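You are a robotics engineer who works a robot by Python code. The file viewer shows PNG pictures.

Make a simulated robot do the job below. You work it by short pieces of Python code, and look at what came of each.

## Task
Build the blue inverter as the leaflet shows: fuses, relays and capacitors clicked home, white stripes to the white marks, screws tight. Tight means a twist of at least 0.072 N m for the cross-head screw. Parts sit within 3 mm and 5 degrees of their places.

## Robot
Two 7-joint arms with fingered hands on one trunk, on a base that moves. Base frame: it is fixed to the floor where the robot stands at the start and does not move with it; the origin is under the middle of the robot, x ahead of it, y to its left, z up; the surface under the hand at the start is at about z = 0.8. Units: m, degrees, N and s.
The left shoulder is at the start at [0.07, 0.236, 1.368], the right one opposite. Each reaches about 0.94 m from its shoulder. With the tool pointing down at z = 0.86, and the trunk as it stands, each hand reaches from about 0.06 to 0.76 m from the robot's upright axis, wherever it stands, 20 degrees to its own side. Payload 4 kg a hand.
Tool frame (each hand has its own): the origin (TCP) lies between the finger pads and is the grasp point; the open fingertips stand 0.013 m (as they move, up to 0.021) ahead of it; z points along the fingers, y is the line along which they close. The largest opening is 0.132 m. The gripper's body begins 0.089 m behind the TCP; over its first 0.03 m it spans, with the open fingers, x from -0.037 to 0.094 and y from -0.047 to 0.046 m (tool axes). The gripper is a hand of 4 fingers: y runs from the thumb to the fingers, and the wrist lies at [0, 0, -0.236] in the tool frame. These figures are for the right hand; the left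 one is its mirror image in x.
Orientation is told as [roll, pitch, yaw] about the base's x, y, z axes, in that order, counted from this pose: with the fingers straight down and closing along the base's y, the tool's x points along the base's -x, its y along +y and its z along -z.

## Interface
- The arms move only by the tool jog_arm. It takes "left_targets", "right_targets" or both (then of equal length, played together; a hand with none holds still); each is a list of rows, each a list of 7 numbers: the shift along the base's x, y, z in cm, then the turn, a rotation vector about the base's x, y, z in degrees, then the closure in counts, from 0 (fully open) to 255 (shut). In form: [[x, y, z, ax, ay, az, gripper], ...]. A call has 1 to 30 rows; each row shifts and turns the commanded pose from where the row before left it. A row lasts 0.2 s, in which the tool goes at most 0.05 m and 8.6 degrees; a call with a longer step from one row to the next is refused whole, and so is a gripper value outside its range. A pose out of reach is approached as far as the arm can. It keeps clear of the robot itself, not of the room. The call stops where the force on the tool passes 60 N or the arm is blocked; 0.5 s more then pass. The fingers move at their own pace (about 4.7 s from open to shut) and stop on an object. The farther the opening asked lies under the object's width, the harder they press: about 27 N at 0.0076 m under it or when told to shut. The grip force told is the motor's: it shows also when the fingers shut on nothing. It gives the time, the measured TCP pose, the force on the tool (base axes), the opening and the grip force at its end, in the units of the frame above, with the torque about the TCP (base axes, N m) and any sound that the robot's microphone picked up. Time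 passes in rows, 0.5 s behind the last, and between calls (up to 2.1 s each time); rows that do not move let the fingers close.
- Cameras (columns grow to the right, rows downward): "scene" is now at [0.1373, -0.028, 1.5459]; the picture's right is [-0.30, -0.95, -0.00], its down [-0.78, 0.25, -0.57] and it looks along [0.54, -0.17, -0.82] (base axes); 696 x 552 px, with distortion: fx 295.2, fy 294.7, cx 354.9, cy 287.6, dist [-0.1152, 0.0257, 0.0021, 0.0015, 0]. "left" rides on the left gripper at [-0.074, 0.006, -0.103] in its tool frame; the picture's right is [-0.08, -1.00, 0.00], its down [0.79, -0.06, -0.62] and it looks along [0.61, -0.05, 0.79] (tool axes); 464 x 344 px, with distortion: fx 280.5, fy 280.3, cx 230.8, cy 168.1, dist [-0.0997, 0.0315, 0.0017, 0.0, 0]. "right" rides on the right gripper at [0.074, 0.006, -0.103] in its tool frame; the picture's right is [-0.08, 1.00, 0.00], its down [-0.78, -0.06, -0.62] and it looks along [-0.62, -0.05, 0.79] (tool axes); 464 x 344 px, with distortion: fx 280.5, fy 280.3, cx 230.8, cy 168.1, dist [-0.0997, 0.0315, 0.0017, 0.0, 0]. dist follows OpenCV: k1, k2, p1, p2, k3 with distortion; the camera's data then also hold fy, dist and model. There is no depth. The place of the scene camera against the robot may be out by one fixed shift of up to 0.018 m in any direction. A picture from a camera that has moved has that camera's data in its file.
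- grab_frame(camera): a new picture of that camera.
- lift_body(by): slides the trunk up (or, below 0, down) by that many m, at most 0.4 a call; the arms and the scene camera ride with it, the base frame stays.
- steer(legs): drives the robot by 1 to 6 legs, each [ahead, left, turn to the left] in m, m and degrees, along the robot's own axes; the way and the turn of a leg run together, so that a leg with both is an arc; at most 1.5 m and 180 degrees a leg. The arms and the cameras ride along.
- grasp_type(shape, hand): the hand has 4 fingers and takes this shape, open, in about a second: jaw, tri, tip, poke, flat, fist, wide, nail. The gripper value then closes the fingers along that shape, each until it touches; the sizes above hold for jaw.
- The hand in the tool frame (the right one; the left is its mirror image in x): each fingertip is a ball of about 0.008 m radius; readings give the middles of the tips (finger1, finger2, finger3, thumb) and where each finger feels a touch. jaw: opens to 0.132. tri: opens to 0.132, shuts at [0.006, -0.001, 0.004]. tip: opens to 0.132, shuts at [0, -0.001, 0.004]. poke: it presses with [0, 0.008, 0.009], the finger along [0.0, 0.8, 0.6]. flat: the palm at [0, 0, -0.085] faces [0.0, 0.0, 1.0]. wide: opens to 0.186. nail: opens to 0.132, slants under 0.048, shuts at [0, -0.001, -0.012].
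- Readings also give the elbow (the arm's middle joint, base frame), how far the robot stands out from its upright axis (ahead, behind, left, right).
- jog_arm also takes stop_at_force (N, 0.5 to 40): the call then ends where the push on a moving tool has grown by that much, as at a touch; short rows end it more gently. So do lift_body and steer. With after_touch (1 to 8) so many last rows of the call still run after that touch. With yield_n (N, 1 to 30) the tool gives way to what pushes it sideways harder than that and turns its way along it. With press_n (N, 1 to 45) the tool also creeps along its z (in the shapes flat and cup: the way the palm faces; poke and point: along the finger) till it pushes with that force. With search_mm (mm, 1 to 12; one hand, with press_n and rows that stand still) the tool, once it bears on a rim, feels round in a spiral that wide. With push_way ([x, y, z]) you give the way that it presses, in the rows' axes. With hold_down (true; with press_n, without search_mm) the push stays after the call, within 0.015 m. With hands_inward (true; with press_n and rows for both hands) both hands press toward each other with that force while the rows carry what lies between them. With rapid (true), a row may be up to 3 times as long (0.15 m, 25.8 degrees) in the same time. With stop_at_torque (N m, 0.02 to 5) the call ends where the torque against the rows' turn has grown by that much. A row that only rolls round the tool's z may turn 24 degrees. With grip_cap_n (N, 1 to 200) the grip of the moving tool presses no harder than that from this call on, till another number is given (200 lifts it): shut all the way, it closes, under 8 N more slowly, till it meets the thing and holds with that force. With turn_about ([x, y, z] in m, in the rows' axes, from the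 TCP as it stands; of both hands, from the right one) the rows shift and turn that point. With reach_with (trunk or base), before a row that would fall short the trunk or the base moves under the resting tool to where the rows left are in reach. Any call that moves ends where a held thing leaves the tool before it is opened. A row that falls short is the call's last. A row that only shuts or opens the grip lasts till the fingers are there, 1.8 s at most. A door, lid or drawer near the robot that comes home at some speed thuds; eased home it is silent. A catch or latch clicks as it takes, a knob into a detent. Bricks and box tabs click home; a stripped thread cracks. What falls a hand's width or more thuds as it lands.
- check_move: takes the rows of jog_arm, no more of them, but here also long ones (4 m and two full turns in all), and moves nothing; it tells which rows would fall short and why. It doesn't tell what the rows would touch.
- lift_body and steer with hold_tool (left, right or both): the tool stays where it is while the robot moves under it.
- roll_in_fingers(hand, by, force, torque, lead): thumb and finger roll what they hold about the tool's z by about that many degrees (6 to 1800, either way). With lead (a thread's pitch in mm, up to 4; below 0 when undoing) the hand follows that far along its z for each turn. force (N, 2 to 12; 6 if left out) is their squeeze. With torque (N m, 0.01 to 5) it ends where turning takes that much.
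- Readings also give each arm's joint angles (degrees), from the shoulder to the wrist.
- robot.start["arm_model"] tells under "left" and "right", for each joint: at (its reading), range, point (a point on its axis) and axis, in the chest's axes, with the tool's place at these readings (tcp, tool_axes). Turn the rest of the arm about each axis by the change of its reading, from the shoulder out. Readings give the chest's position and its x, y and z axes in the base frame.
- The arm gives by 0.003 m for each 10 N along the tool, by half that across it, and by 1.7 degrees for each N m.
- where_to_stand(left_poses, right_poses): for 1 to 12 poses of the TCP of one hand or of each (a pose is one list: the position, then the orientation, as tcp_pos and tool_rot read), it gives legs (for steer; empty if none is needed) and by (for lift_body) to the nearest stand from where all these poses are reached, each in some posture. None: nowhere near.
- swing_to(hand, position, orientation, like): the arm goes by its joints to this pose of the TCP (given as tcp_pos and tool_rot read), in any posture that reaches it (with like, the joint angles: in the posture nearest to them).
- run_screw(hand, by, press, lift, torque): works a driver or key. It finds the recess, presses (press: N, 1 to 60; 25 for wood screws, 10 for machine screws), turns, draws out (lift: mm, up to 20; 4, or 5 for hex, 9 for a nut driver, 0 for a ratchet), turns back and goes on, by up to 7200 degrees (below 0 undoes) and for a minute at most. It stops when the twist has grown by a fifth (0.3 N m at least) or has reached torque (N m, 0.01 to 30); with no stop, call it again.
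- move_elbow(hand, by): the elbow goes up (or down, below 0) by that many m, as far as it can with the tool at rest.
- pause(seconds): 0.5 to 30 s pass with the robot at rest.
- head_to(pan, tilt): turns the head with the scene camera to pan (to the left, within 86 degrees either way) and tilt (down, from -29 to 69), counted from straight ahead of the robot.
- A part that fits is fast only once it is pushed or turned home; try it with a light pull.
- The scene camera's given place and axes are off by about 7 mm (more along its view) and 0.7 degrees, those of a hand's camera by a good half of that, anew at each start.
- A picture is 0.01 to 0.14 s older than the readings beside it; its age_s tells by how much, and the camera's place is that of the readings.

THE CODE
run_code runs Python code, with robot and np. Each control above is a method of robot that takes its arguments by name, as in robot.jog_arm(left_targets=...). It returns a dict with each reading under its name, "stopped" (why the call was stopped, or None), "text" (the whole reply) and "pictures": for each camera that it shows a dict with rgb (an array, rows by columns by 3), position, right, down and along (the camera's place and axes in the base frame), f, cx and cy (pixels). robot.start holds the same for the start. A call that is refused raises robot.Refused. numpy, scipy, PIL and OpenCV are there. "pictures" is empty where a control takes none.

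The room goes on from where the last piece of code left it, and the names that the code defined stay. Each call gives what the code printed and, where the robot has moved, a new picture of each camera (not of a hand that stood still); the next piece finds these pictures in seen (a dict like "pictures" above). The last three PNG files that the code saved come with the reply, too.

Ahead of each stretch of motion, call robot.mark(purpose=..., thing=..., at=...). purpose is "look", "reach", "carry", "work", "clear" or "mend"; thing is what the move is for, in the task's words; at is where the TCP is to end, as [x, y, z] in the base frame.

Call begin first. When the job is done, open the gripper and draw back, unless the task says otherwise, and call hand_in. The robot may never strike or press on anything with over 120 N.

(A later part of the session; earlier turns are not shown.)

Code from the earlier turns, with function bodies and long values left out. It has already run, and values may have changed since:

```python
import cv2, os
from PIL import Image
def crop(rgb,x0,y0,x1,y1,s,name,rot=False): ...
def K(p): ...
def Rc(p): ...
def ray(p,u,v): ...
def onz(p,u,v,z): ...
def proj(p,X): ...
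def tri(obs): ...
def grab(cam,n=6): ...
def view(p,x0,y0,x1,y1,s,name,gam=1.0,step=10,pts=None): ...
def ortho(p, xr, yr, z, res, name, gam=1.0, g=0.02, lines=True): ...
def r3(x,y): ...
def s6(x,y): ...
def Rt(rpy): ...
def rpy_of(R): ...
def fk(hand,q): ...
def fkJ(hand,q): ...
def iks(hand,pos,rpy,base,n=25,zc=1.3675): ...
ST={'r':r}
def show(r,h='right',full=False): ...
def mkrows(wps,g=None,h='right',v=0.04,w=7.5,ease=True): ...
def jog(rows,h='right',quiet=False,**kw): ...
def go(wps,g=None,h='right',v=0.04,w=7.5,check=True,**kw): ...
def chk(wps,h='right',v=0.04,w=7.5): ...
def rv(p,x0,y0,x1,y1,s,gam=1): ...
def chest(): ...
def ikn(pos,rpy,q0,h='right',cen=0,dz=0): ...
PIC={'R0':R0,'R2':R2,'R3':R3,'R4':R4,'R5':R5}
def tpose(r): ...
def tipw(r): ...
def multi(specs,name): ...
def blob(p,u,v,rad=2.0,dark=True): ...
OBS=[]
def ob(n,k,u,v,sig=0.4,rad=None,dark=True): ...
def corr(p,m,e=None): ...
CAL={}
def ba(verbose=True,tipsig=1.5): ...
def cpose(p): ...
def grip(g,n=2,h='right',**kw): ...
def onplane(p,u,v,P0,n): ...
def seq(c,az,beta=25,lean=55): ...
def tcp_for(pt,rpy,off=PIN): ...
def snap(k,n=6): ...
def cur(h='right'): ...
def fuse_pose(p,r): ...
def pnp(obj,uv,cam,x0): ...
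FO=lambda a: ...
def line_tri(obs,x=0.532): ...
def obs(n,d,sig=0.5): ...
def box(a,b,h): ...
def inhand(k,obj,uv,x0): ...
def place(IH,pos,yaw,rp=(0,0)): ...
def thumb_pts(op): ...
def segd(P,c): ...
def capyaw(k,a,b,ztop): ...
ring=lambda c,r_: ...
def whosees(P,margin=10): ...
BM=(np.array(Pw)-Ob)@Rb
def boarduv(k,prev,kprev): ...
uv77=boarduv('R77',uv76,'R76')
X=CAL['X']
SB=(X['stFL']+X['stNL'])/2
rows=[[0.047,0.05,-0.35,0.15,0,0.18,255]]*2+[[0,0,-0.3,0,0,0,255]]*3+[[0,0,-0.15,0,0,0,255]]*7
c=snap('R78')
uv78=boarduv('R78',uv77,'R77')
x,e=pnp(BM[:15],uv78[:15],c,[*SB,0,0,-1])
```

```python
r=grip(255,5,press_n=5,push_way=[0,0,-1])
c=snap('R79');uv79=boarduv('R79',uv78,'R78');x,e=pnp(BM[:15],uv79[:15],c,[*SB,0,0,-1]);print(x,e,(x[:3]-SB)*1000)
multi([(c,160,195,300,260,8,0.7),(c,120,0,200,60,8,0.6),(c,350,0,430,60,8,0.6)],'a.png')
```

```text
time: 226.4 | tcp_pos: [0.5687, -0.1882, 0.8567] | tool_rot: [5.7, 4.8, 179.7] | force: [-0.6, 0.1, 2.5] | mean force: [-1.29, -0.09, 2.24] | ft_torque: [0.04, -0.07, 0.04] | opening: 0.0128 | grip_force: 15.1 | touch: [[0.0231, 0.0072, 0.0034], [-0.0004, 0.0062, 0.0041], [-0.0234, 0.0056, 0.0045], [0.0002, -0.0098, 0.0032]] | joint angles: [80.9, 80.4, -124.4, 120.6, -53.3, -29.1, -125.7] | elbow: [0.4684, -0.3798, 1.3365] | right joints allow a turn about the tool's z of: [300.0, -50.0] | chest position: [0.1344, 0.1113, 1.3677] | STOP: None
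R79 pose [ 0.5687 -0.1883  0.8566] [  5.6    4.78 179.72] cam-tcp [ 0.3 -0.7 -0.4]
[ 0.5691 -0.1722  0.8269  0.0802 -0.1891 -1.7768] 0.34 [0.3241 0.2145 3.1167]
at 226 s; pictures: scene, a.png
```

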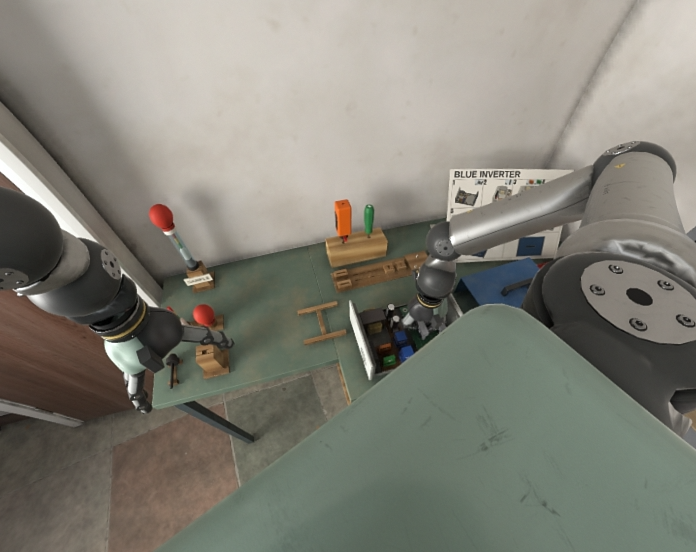

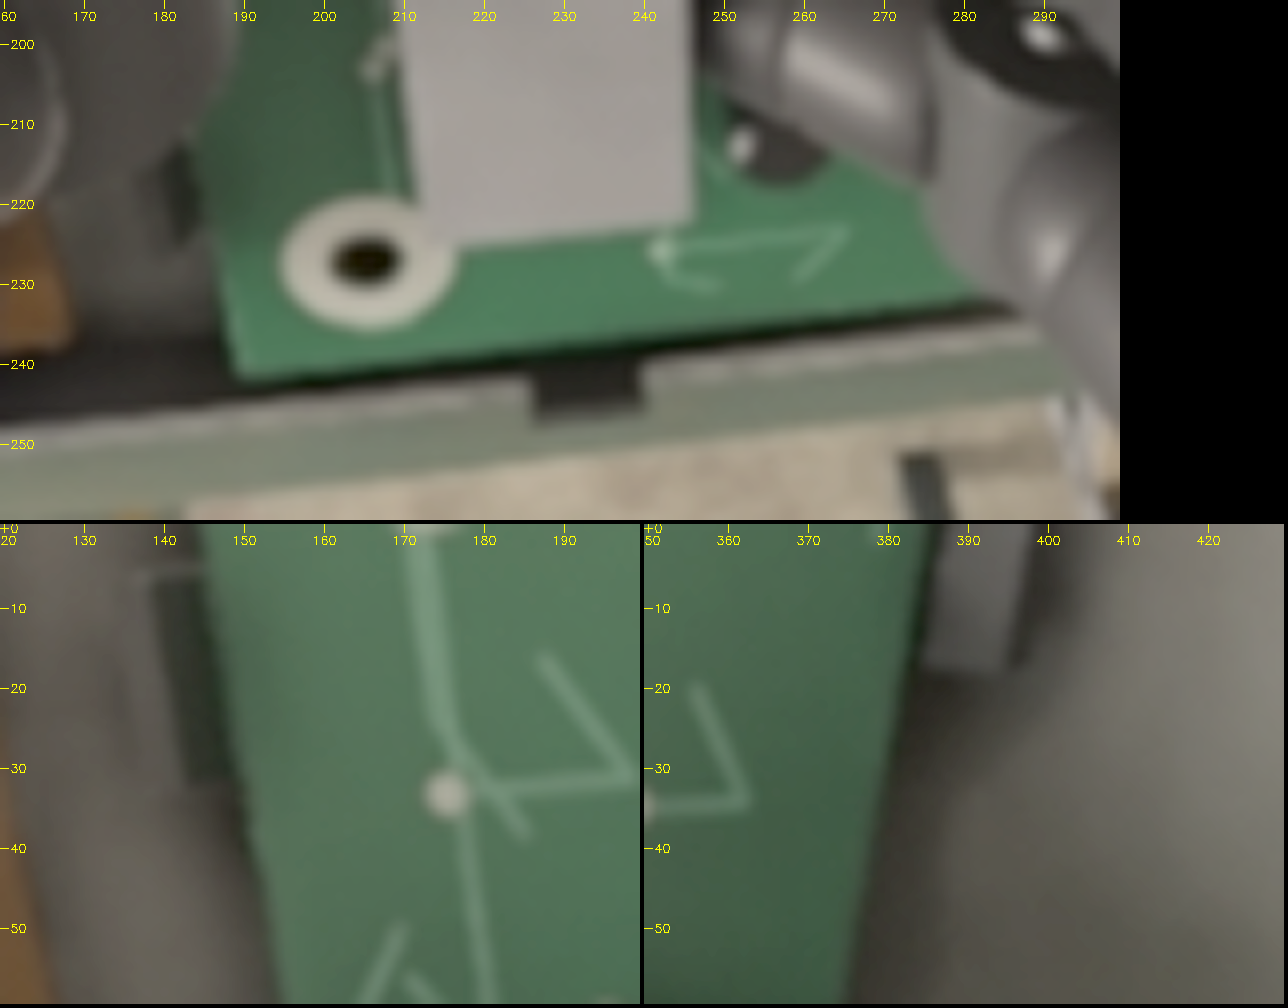

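```python
print(whosees([0.91,-0.071,0.97]))
print({n:X[n] for n in ['dTop','dHole','sTop','sHole','bar1','bar2','bar3','sc1','sc2','sc3','blkNL'] if n in X})
s=snap('S79')
multi([(s,315,190,395,270,8,0.8),(CAL['S0'],270,165,345,250,8,0.8),(CAL['R2'],130,150,290,344,4,0.8)],'a.png')
```

```text
[('R0', 410, 302, 0.69), ('R2', 212, 240, 0.41), ('S0', 292, 193, 0.97), ('S3', 342, 217, 0.89), ('S8', 342, 218, 0.89), ('S16', 342, 218, 0.89), ('S21', 342, 218, 0.9), ('S30', 342, 217, 0.89), ('S44', 342, 217, 0.89), ('S45', 342, 217, 0.89), ('S52', 342, 217, 0.89), ('S67', 342, 217, 0.89), ('S72', 342, 217, 0.89), ('S77', 342, 217, 0.89)]
{'dTop': array([ 0.9088, -0.0715,  1.0249]), 'dHole': array([ 0.9079, -0.0708,  0.8706]), 'sTop': array([ 0.9165, -0.154 ,  0.9911]), 'sHole': array([ 0.9059, -0.156 ,  0.8718]), 'bar1': array([ 0.879 , -0.0658,  0.9031]), 'bar2': array([ 0.8773, -0.0737,  0.9042]), 'bar3': array([ 0.8766, -0.0738,  0.9132]), 'sc1': array([ 0.7868, -0.2775,  0.8164]), 'sc2': array([ 0.7863, -0.324 ,  0.8154]), 'sc3': array([ 0.8264, -0.3011,  0.8172]), 'blkNL': array([ 0.8749, -0.0171,  0.7994])}
at 226 s; pictures: a.png
```

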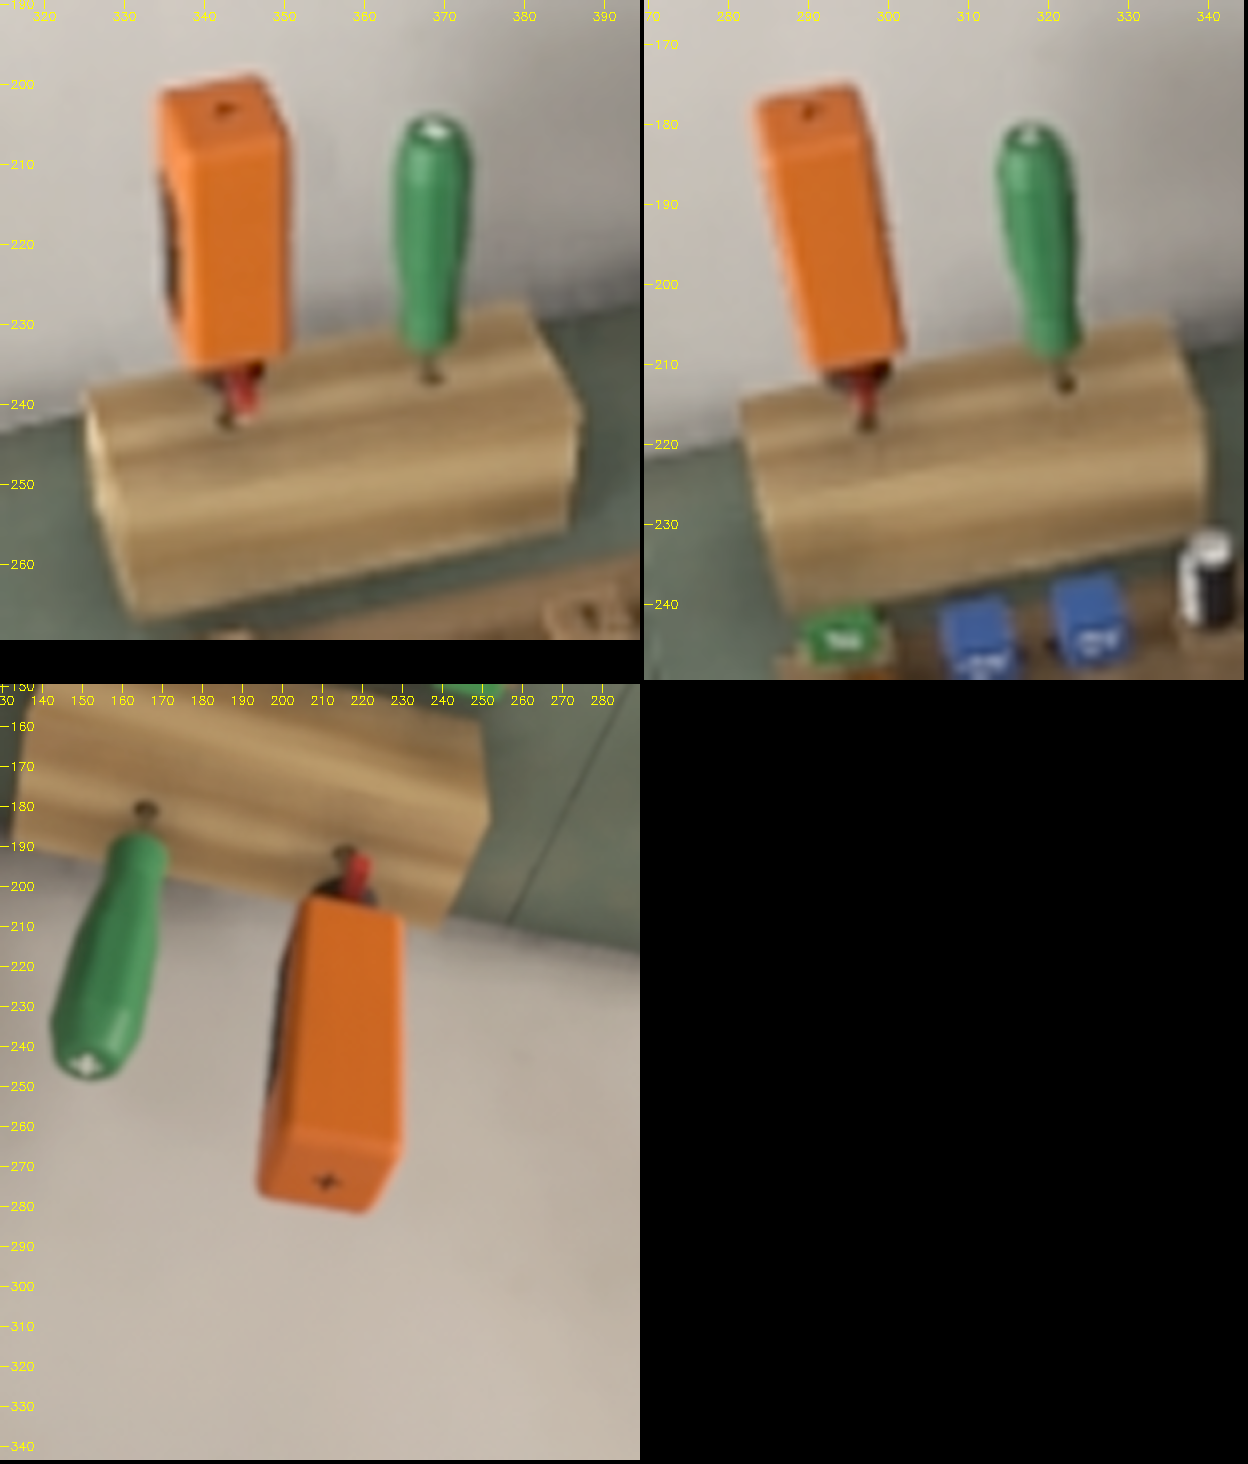

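```python
c2=CAL['R2']
print([onz(c2,u,v,1.025) for u,v in [(202,261.5),(230.5,265.5),(221.5,282.3),(193,278)]])
print([onz(s,u,v,1.025) for u,v in [(334,201),(347,198.5),(351,206.5),(338,209)]])
print('wall',onz(s,315,243.5,0.801),onz(s,396,227,0.801),onz(c2,131,193,0.801),onz(c2,289,217,0.801))
print('body bottom',onplane(c2,206,202.5,[0.888,0,0],[1,0,0]),onplane(c2,230,207,[0.888,0,0],[1,0,0]),onplane(s,339,235.5,[0.888,0,0],[1,0,0]))
print('pad',onplane(s,334.5,210,[0,-0.052,0],[0,1,0]),onplane(s,336.5,231,[0,-0.052,0],[0,1,0]))
for yaw in (179,):
    for z in (0.96,0.975):
        chk([([0.57,-0.188,0.92],[2,4,179]),([0.78,-0.1,1.05],[0,0,yaw]),([0.909,-0.0715,1.06],None),([0.909,-0.0715,z],None)])
print(whosees([0.89,-0.071,0.905]))
```

```text
[array([ 0.8847, -0.0883,  1.025 ]), array([ 0.8837, -0.0527,  1.025 ]), array([ 0.9249, -0.0535,  1.025 ]), array([ 0.9247, -0.0919,  1.025 ])]
[array([ 0.9251, -0.052 ,  1.025 ]), array([ 0.9251, -0.0903,  1.025 ]), array([ 0.8873, -0.0907,  1.025 ]), array([ 0.8876, -0.0534,  1.025 ])]
wall [0.9983 0.009  0.801 ] [ 0.9931 -0.2971  0.801 ] [ 1.0208 -0.226   0.801 ] [1.0008 0.116  0.801 ]
body bottom [ 0.888  -0.0892  0.9204] [ 0.888  -0.0517  0.92  ] [ 0.888  -0.0527  0.9238]
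pad [ 0.9254 -0.052   0.9924] [ 0.9149 -0.052   0.9183]
16 every row is in reach
right fingertips at the last pose, as now bent (base frame): [[0.932, -0.084, 0.952], [0.909, -0.083, 0.952], [0.886, -0.082, 0.952], [0.909, -0.055, 0.954]]
16 every row is in reach
right fingertips at the last pose, as now bent (base frame): [[0.932, -0.084, 0.967], [0.909, -0.083, 0.967], [0.886, -0.081, 0.967], [0.909, -0.055, 0.969]]
[('R0', 399, 268, 0.71), ('R2', 217, 198, 0.44), ('S0', 297, 213, 1.0), ('S3', 344, 238, 0.92), ('S8', 344, 238, 0.92), ('S16', 344, 239, 0.92), ('S21', 344, 238, 0.92), ('S30', 345, 237, 0.92), ('R37', 13, 121, 0.13), ('R40', 223, 332, 0.24), ('S44', 345, 237, 0.92), ('S45', 345, 237, 0.92), ('S52', 345, 238, 0.92), ('R57', 27, 280, 0.14), ('R59', 20, 278, 0.14), ('S67', 344, 238, 0.92), ('S72', 345, 238, 0.92), ('S77', 344, 238, 0.92), ('S79', 344, 238, 0.92)]
at 226 s; pictures: scene
```

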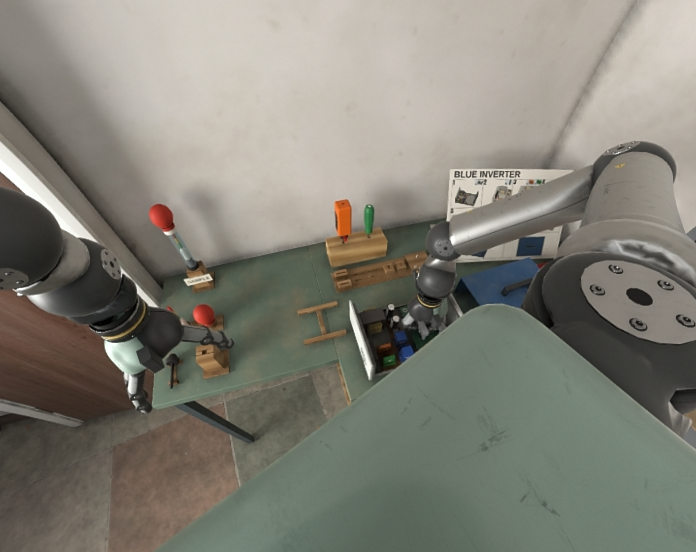

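```python
multi([(CAL['S0'],0,0,696,420,2,0.8)],'a.png')
multi([(CAL['R2'],0,0,464,344,1.5,0.8),(CAL['R0'],0,0,464,344,1.5,0.8),(PIC['S1'],0,0,696,420,1.5,0.8)],'b.png')
multi([(CAL['R37'],0,60,120,200,4,0.7),(CAL['R34'],0,80,120,220,4,0.7),(CAL['R40'],170,270,290,344,4,0.7),(CAL['R57'],0,200,120,344,4,0.7),(CAL['R59'],0,200,120,344,4,0.7)],'c.png')
```

```text
at 226 s; pictures: a.png, b.png, c.png
```

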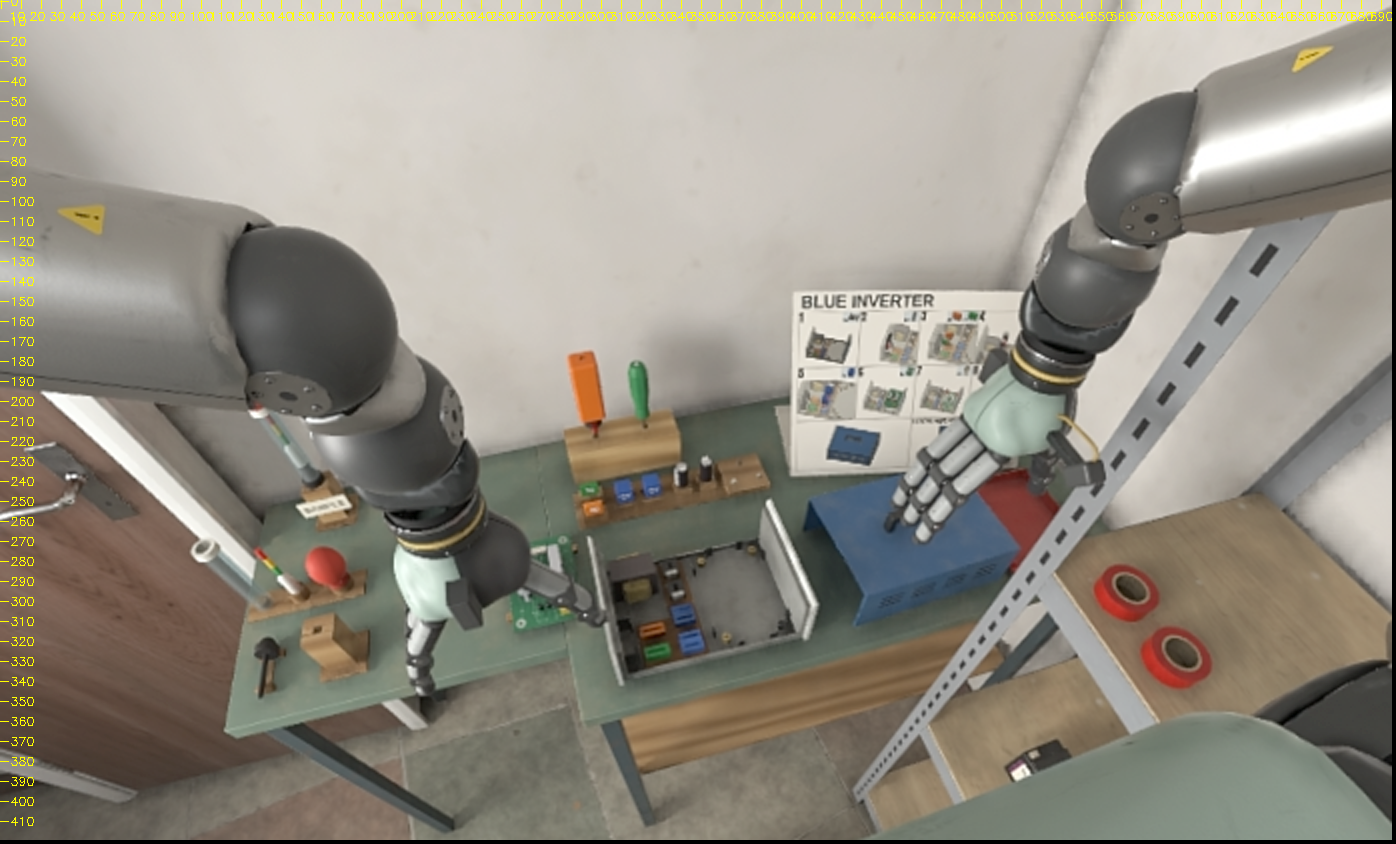

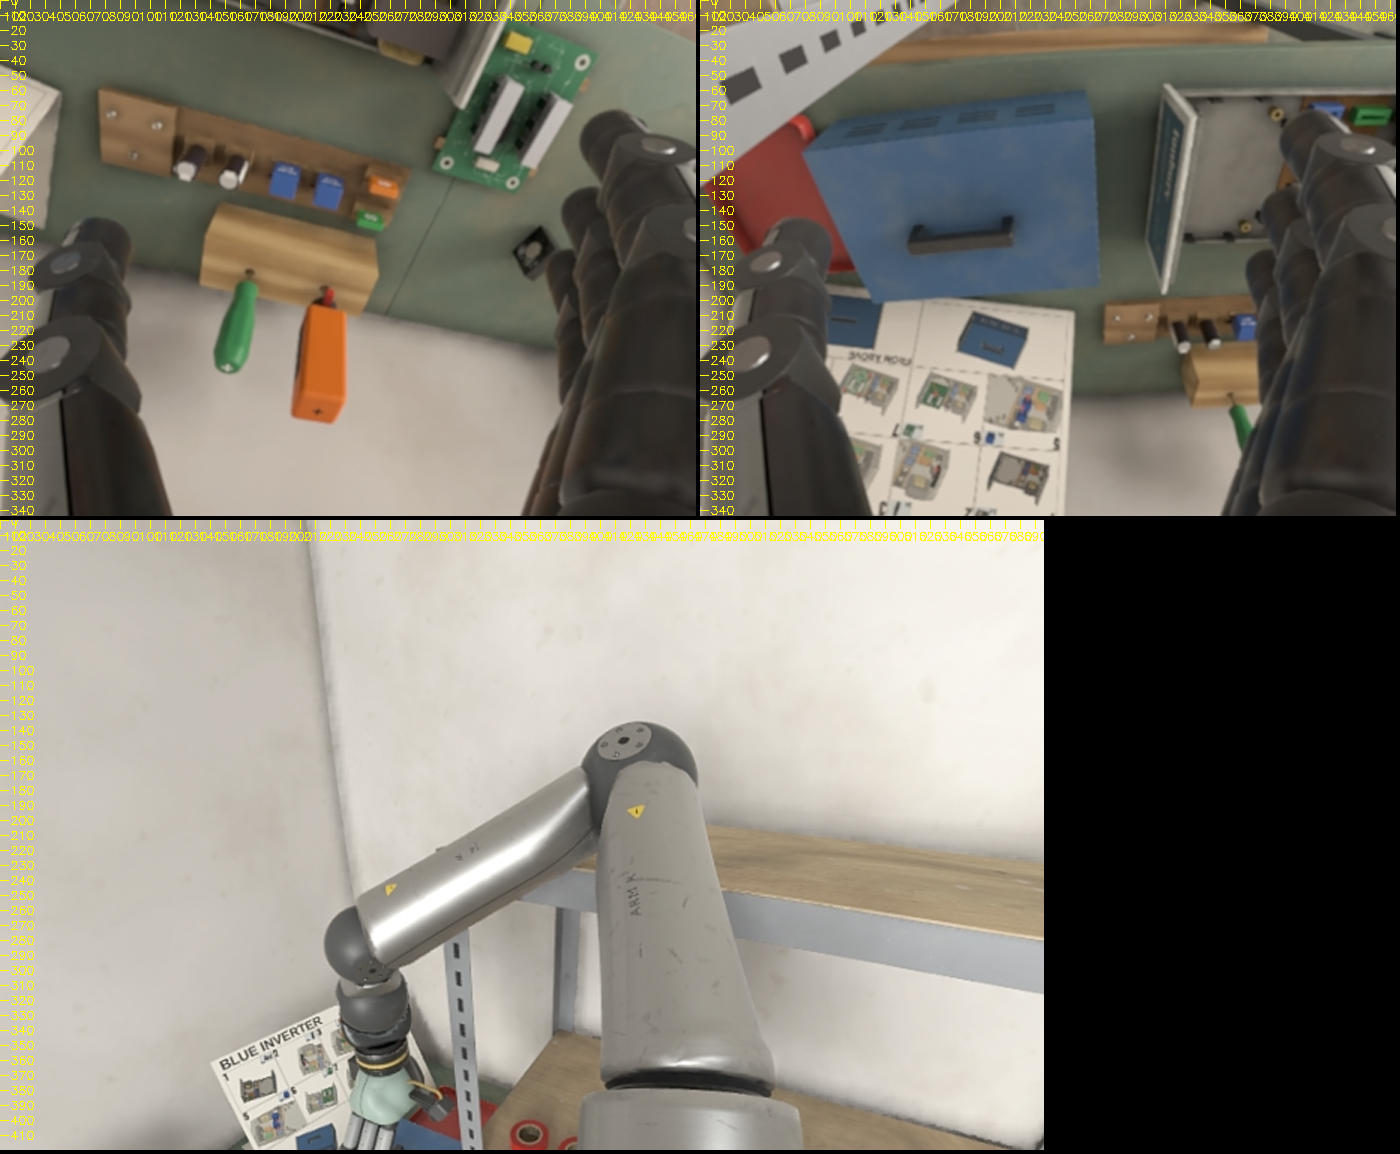

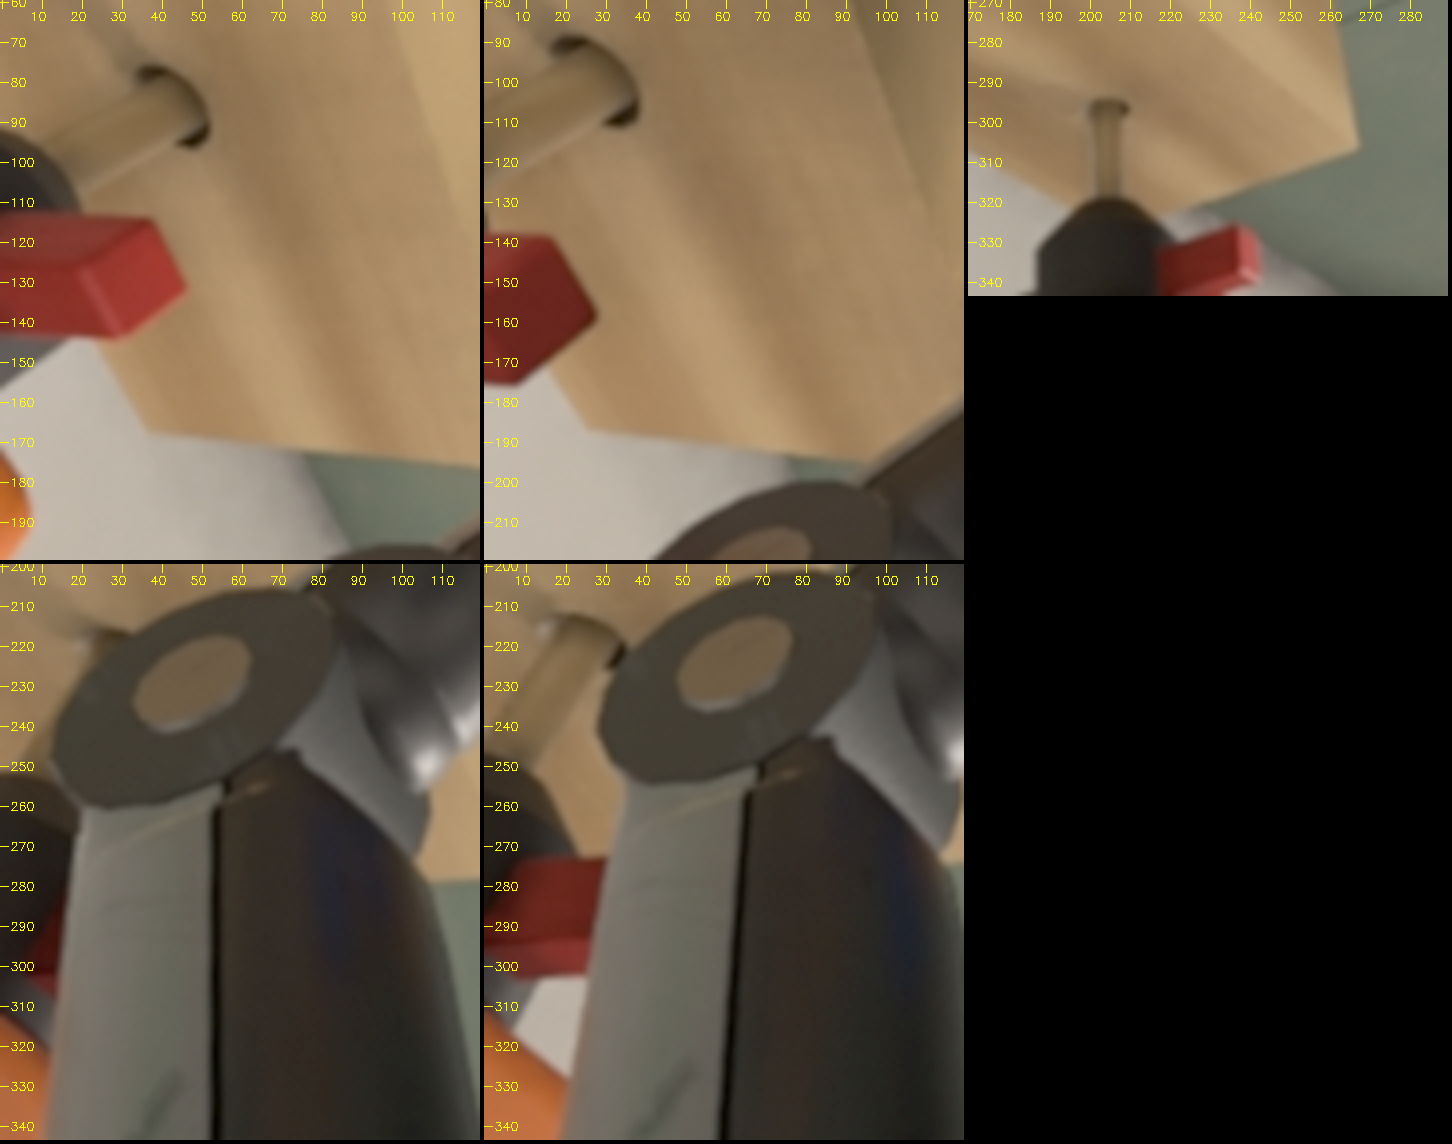

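```python
s0=CAL['S0'];s=CAL['S79']
def walltex(c,x,ys,zs):
    Y,Z=np.meshgrid(ys,zs);uv=proj(c,np.stack([np.full(Y.size,x),Y.ravel(),Z.ravel()],1)).astype(np.float32)
    g=c['rgb'].astype(np.float32).mean(2);a=cv2.remap(g,uv[:,0].reshape(Y.shape),uv[:,1].reshape(Y.shape),cv2.INTER_LINEAR)
    return cv2.GaussianBlur(a,(0,0),1.5)-cv2.GaussianBlur(a,(0,0),8)
ys=np.arange(0.35,-0.5,-0.004);zs=np.arange(1.45,1.12,-0.004)
for x in np.arange(0.96,1.2,0.015):
    a=walltex(s0,x,ys,zs)[8:-8,8:-8];b=walltex(s,x,ys,zs)[8:-8,8:-8];print(round(x,3),round(float(np.corrcoef(a.ravel(),b.ravel())[0,1]),3),end='; ')
print();print(onz(s0,212,363,0),onz(s0,226,338,0))
multi([(s0,170,310,300,400,6,0.7)],'a.png')
```

```text
0.96 -0.031; 0.975 -0.019; 0.99 -0.012; 1.005 -0.005; 1.02 -0.006; 1.035 -0.009; 1.05 -0.013; 1.065 0.018; 1.08 0.059; 1.095 0.029; 1.11 -0.036; 1.125 -0.078; 1.14 -0.151; 1.155 -0.187; 1.17 -0.242; 1.185 -0.275; 
[0.8964 0.559  0.    ] [1.0296 0.47   0.    ]
at 226 s; pictures: a.png
```

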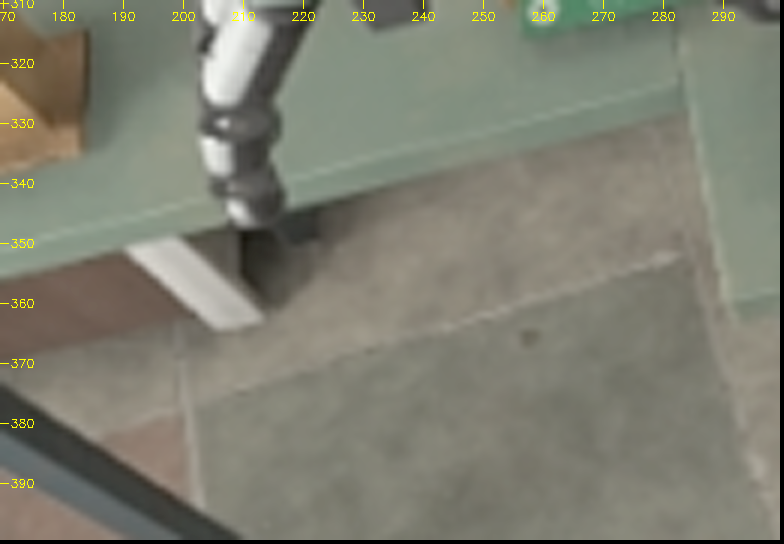

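```python
ys=np.arange(0.15,-0.75,-0.004);zs=np.arange(1.6,1.2,-0.004)
for x in np.arange(0.96,1.2,0.015):
    a=walltex(s0,x,ys,zs)[12:-12,12:-12];b=walltex(s,x,ys,zs)[12:-12,12:-12];print(round(x,3),round(float(np.corrcoef(a.ravel(),b.ravel())[0,1]),3),end='; ')
def cornerline(c,v,u0):
    g=cv2.GaussianBlur(c['rgb'].astype(np.float32).mean(2),(0,0),0.8);r=g[v,u0-8:u0+9];return u0-8+int(np.argmax(np.diff(r)))+0.5
L=[]
for c,pts in [(s0,[(10,553),(40,543),(70,531)]),(s,[(10,634),(40,616),(70,598)])]:
    for v,u0 in pts:
        u=cornerline(c,v,u0);d=ray(c,u,v);L.append((np.array(c['position'])[:2],d[:2]/np.linalg.norm(d[:2])));print(u,v,np.degrees(np.arctan2(d[1],d[0])))
A=np.zeros((2,2));b=np.zeros(2)
for o,d in L: M=np.eye(2)-np.outer(d,d);A+=M;b+=M@o
print(np.linalg.solve(A,b))
```

```text
0.96 -0.143; 0.975 -0.155; 0.99 -0.156; 1.005 -0.163; 1.02 -0.168; 1.035 -0.171; 1.05 -0.178; 1.065 -0.178; 1.08 -0.188; 1.095 -0.187; 1.11 -0.196; 1.125 -0.196; 1.14 -0.203; 1.155 -0.204; 1.17 -0.21; 1.185 -0.213; 556.5 10 -45.40488619116364
543.5 40 -45.338660319029096
537.5 70 -46.170577238574765
641.5 10 -54.712518418997256
613.5 40 -53.74466418438311
596.5 70 -53.74516608292314
[ 0.976  -0.8918]
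at 226 s; pictures: none, as the robot has not moved
```

```python
ys=np.arange(0.5,-0.95,-0.003);zs=np.arange(1.75,0.9,-0.003)
a=walltex(s0,1.02,ys,zs);b=walltex(s,1.02,ys,zs)
Image.fromarray(np.clip(128+np.hstack([a,b])*40,0,255).astype(np.uint8)).resize((1449,426)).save('a.png')
ys=np.arange(0.3,-0.75,-0.004);zs=np.arange(1.7,1.1,-0.004)
for x in np.arange(0.96,1.2,0.015):
    a=walltex(s0,x,ys,zs);b=walltex(s,x,ys,zs);m=cv2.dilate(((np.abs(a)>5)|(np.abs(b)>5)).astype(np.uint8),np.ones((41,41)))==0
    print(round(x,3),round(float(np.corrcoef(a[m],b[m])[0,1]),3),end='; ')
```

```text
0.96 0.712; 0.975 0.795; 0.99 0.854; 1.005 0.898; 1.02 0.886; 1.035 0.873; 1.05 0.809; 1.065 0.751; 1.08 0.657; 1.095 0.568; 1.11 0.479; 1.125 0.409; 1.14 0.354; 1.155 0.286; 1.17 0.225; 1.185 0.187;
at 226 s; pictures: a.png
```

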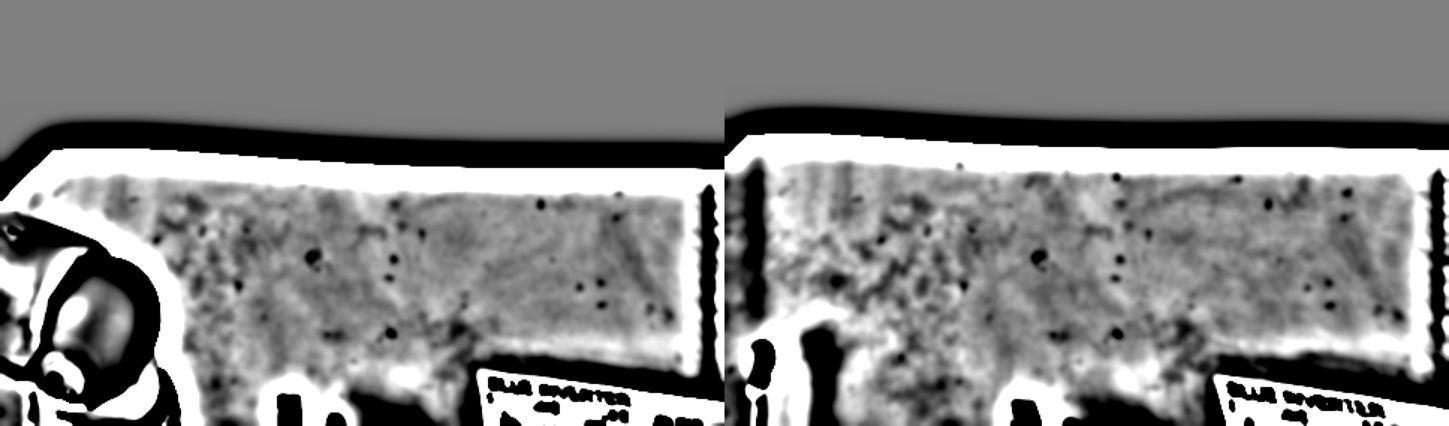

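```python
robot.mark(purpose='clear',thing='board',at=[0.62,-0.178,0.955])
r=grip(207,1)
if r['right_opening']>0.021:
    r=go([([0.569,-0.1875,0.89],[5,5,179.7]),([0.62,-0.178,0.955],[2,8,168])],v=0.03)
    c=snap('R80');s=snap('S80');view(c,0,0,464,344,3,'a.png',gam=0.7,step=20)
```

```text
time: 227.7 | tcp_pos: [0.5691, -0.1878, 0.8552] | tool_rot: [5.7, 4.7, 179.7] | force: [0.7, 0.0, 0.6] | mean force: [-0.62, -0.22, 1.96] | ft_torque: [0.0, 0.01, 0.01] | opening: 0.0252 | grip_force: 0.1 | joint angles: [80.7, 80.2, -124.5, 120.4, -53.1, -29.2, -125.7] | elbow: [0.47, -0.3736, 1.3393] | right joints allow a turn about the tool's z of: [300.0, -50.0] | chest position: [0.1351, 0.111, 1.3677] | STOP: None
time: 229.3 | tcp_pos: [0.6187, -0.1776, 0.9541] | tool_rot: [1.8, 7.6, 167.9] | force: [0.1, -0.6, 0.2] | ft_torque: [-0.03, 0.02, -0.01] | opening: 0.0253 | grip_force: 0.1 | joint angles: [90.8, 85.9, -112.3, 125.2, -70.9, -20.1, -110.6] | elbow: [0.4462, -0.3919, 1.356] | right joints allow a turn about the tool's z of: [280.0, -60.0] | chest position: [0.1348, 0.1108, 1.3677] | STOP: None
R80 pose [ 0.6189 -0.1777  0.954 ] [  1.76   7.62 167.86] cam-tcp [ 1.1 -0.8 -0.9]
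at 229 s; pictures: scene, right, a.png
```

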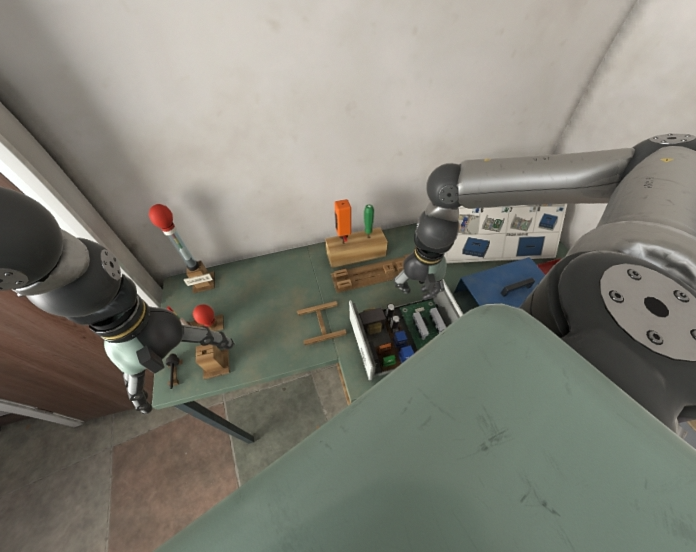

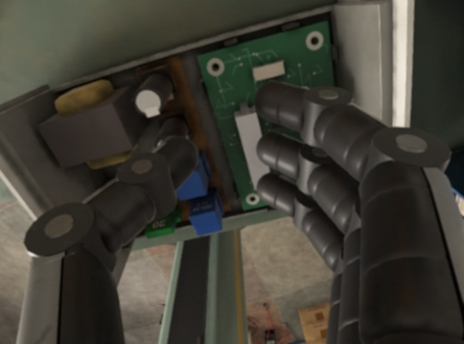

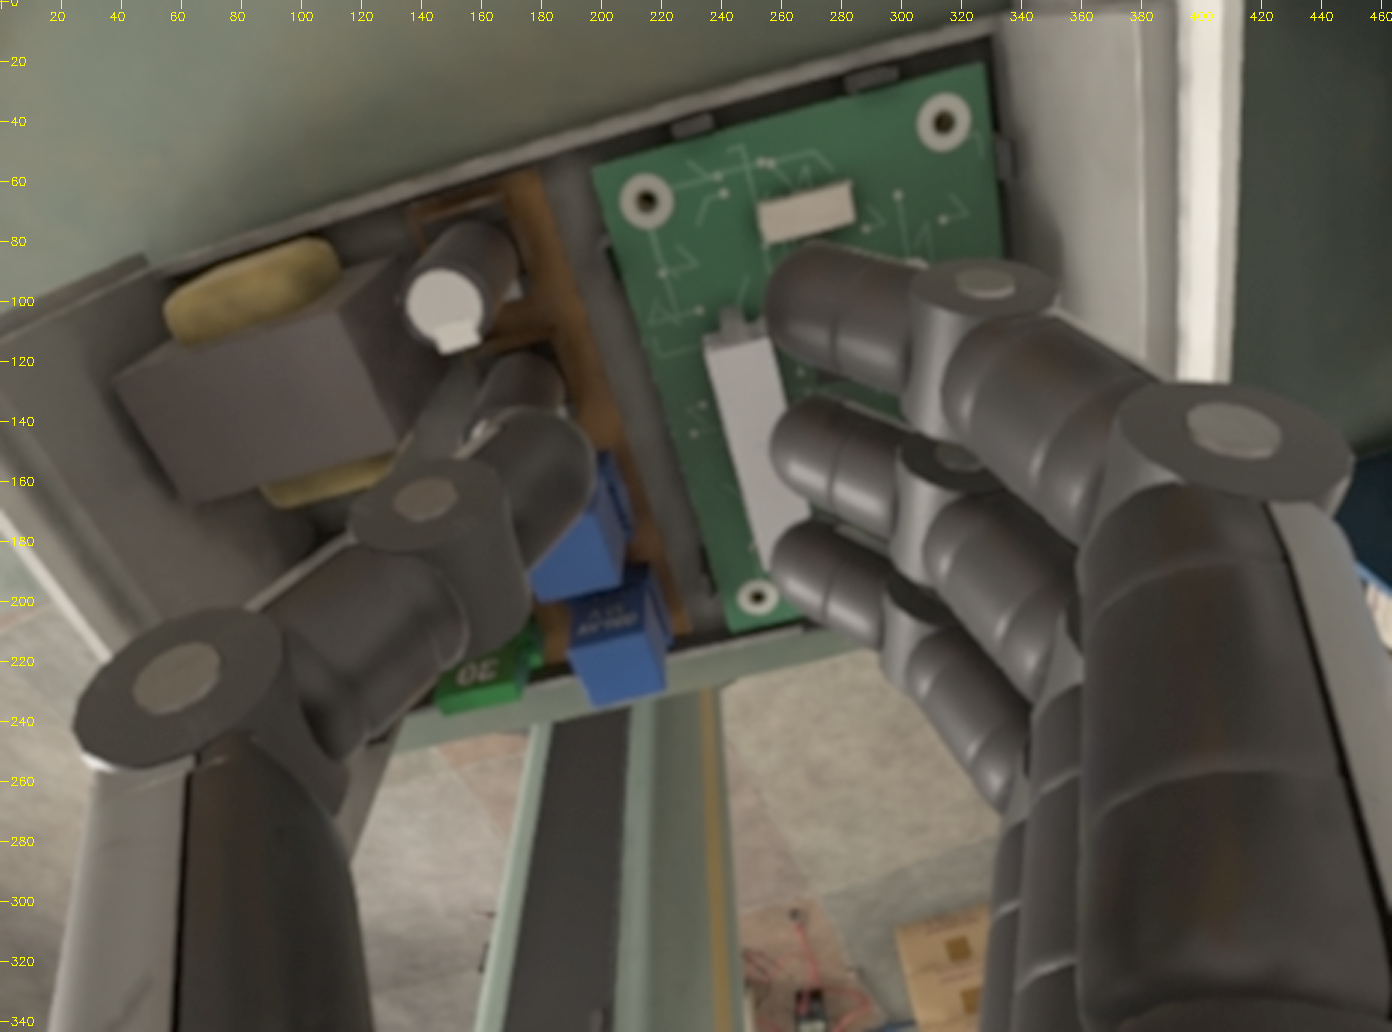

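```python
ob('HFL','R80',215,66.5,0.3,rad=5);ob('HFR','R80',314,40.3,0.3,rad=5);ob('HNL','R80',252,198.3,0.3,rad=4);ob('HNL','R79',205.3,227,0.4,rad=5)
obs('c1l',{'R80':(146.7,117.7)});obs('c1r',{'R80':(160.3,114)});obs('r1NR',{'R80':(221.3,229.5)})
ba(False);X=CAL['X'];TC=CAL['tool'];c=CAL['R80']
print(X['HNL'],X['stFL'],X['stNL'])
H={o[0]:onz(c,o[2],o[3],0.8262) for o in OBS if o[1]=='R80' and o[0][0]=='H'};print(H,np.linalg.norm(H['HFL']-H['HFR']),np.linalg.norm(H['HFL']-H['HNL']))
multi([(c,200,52,230,82,14,0.6),(c,299,25,329,55,14,0.6),(c,237,183,267,213,14,0.6)],'a.png')
print(TC['position'])
q=ST['r']['right_joint_angles'] if 'right_joint_angles' in ST['r'] else None
print([k for k in ST['r'] if k.startswith('right')])
pre=[([0.72,-0.13,0.975],[0,3,90]),([0.83,-0.0715,0.975],[0,0,-1]),([0.907,-0.0715,0.965],None),([0.907,-0.0715,0.945],None),([0.907,-0.0715,1.025],None)]
chk(pre)
chk(pre+[([0.80,-0.1,1.02],None),([0.787,-0.2775,0.95],None),([0.787,-0.2775,0.99],None),([0.637,-0.175,0.99],None),([0.635,-0.256,0.99],None),([0.635,-0.256,0.95],None),([0.501,-0.17,1.0],None),([0.501,-0.17,0.95],None)])
```

```text
mount R [ 1.4 -0.3  6.8] [-0.35 -0.24 -0.02] sd [0.2 0.3 0.3] [0.06 0.06 0.05]  S [ 2.4  5.3 -5.1] [-0.05 -0.06  0.48]
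[ 0.5041 -0.1703  0.8299] [ 0.6366 -0.1747  0.8238] [ 0.5009 -0.1702  0.8238]
{'HFL': array([ 0.6371, -0.1744,  0.8262]), 'HFR': array([ 0.6342, -0.2551,  0.8262]), 'HNL': array([ 0.5014, -0.1698,  0.8262])} 0.08074639085672565 0.13573250121830338
[ 0.0699  0.0065 -0.0978]
['right_tcp_pos', 'right_tool_rot', 'right_force', 'right_ft_torque', 'right_opening', 'right_grip_force', 'right_shape', 'right_fingertips', 'right_joint angles', 'right_elbow', "right joints allow a turn about the tool's z of"]
28 every row is in reach
right fingertips at the last pose, as now bent (base frame): [[0.885, -0.051, 1.02], [0.908, -0.051, 1.02], [0.931, -0.052, 1.02], [0.907, -0.093, 1.021]]
30 every row is in reach
right fingertips at the last pose, as now bent (base frame): [[0.479, -0.149, 0.945], [0.502, -0.15, 0.945], [0.525, -0.15, 0.945], [0.501, -0.192, 0.946]]
at 229 s; pictures: scene, a.png
```

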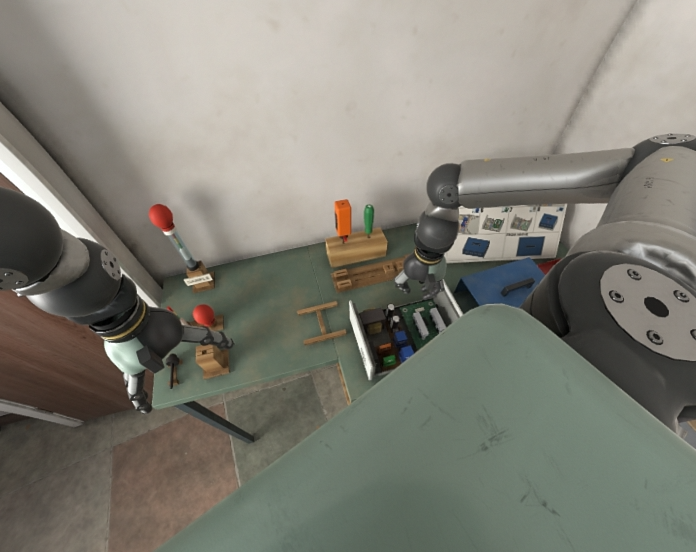

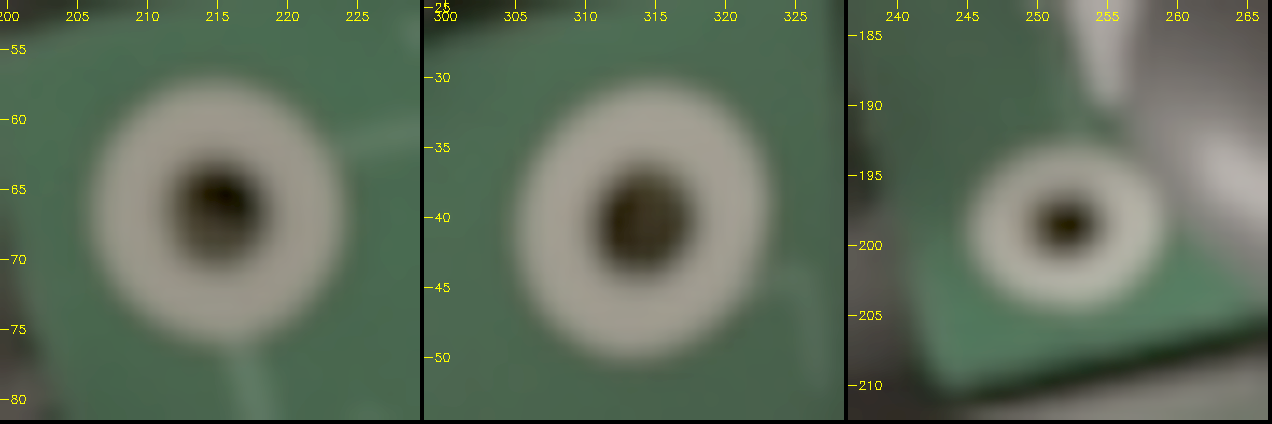

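```python
robot.mark(purpose='reach',thing='electric screwdriver',at=[0.907,-0.0715,0.946])
r=go([([0.72,-0.11,0.975],[0,3,85]),([0.828,-0.0715,0.972],[0,0,-1])],g=150,v=0.04,w=8.2)
c=snap('R81');s=snap('S81');view(c,0,0,464,344,3,'a.png',gam=0.7,step=20,pts=[X['dHole'],X['dTop'],X['sHole'],X['sTop']])
```

```text
time: 234.4 | tcp_pos: [0.8285, -0.071, 0.973] | tool_rot: [0.1, 0.3, -1.0] | force: [-1.0, 0.8, 0.7] | ft_torque: [0.02, 0.01, -0.03] | opening: 0.0533 | grip_force: 0.1 | joint angles: [91.0, 48.2, -108.1, 71.2, -73.6, 6.4, 44.7] | elbow: [0.5977, -0.2255, 1.3658] | right joints allow a turn about the tool's z of: [130.0, -230.0] | chest position: [0.1365, 0.1117, 1.3692] | STOP: None
R81 pose [ 0.8286 -0.071   0.9728] [ 0.15  0.34 -0.92] cam-tcp [ 0.5 -0.1 -1.1]
at 234 s; pictures: scene, right, a.png
```

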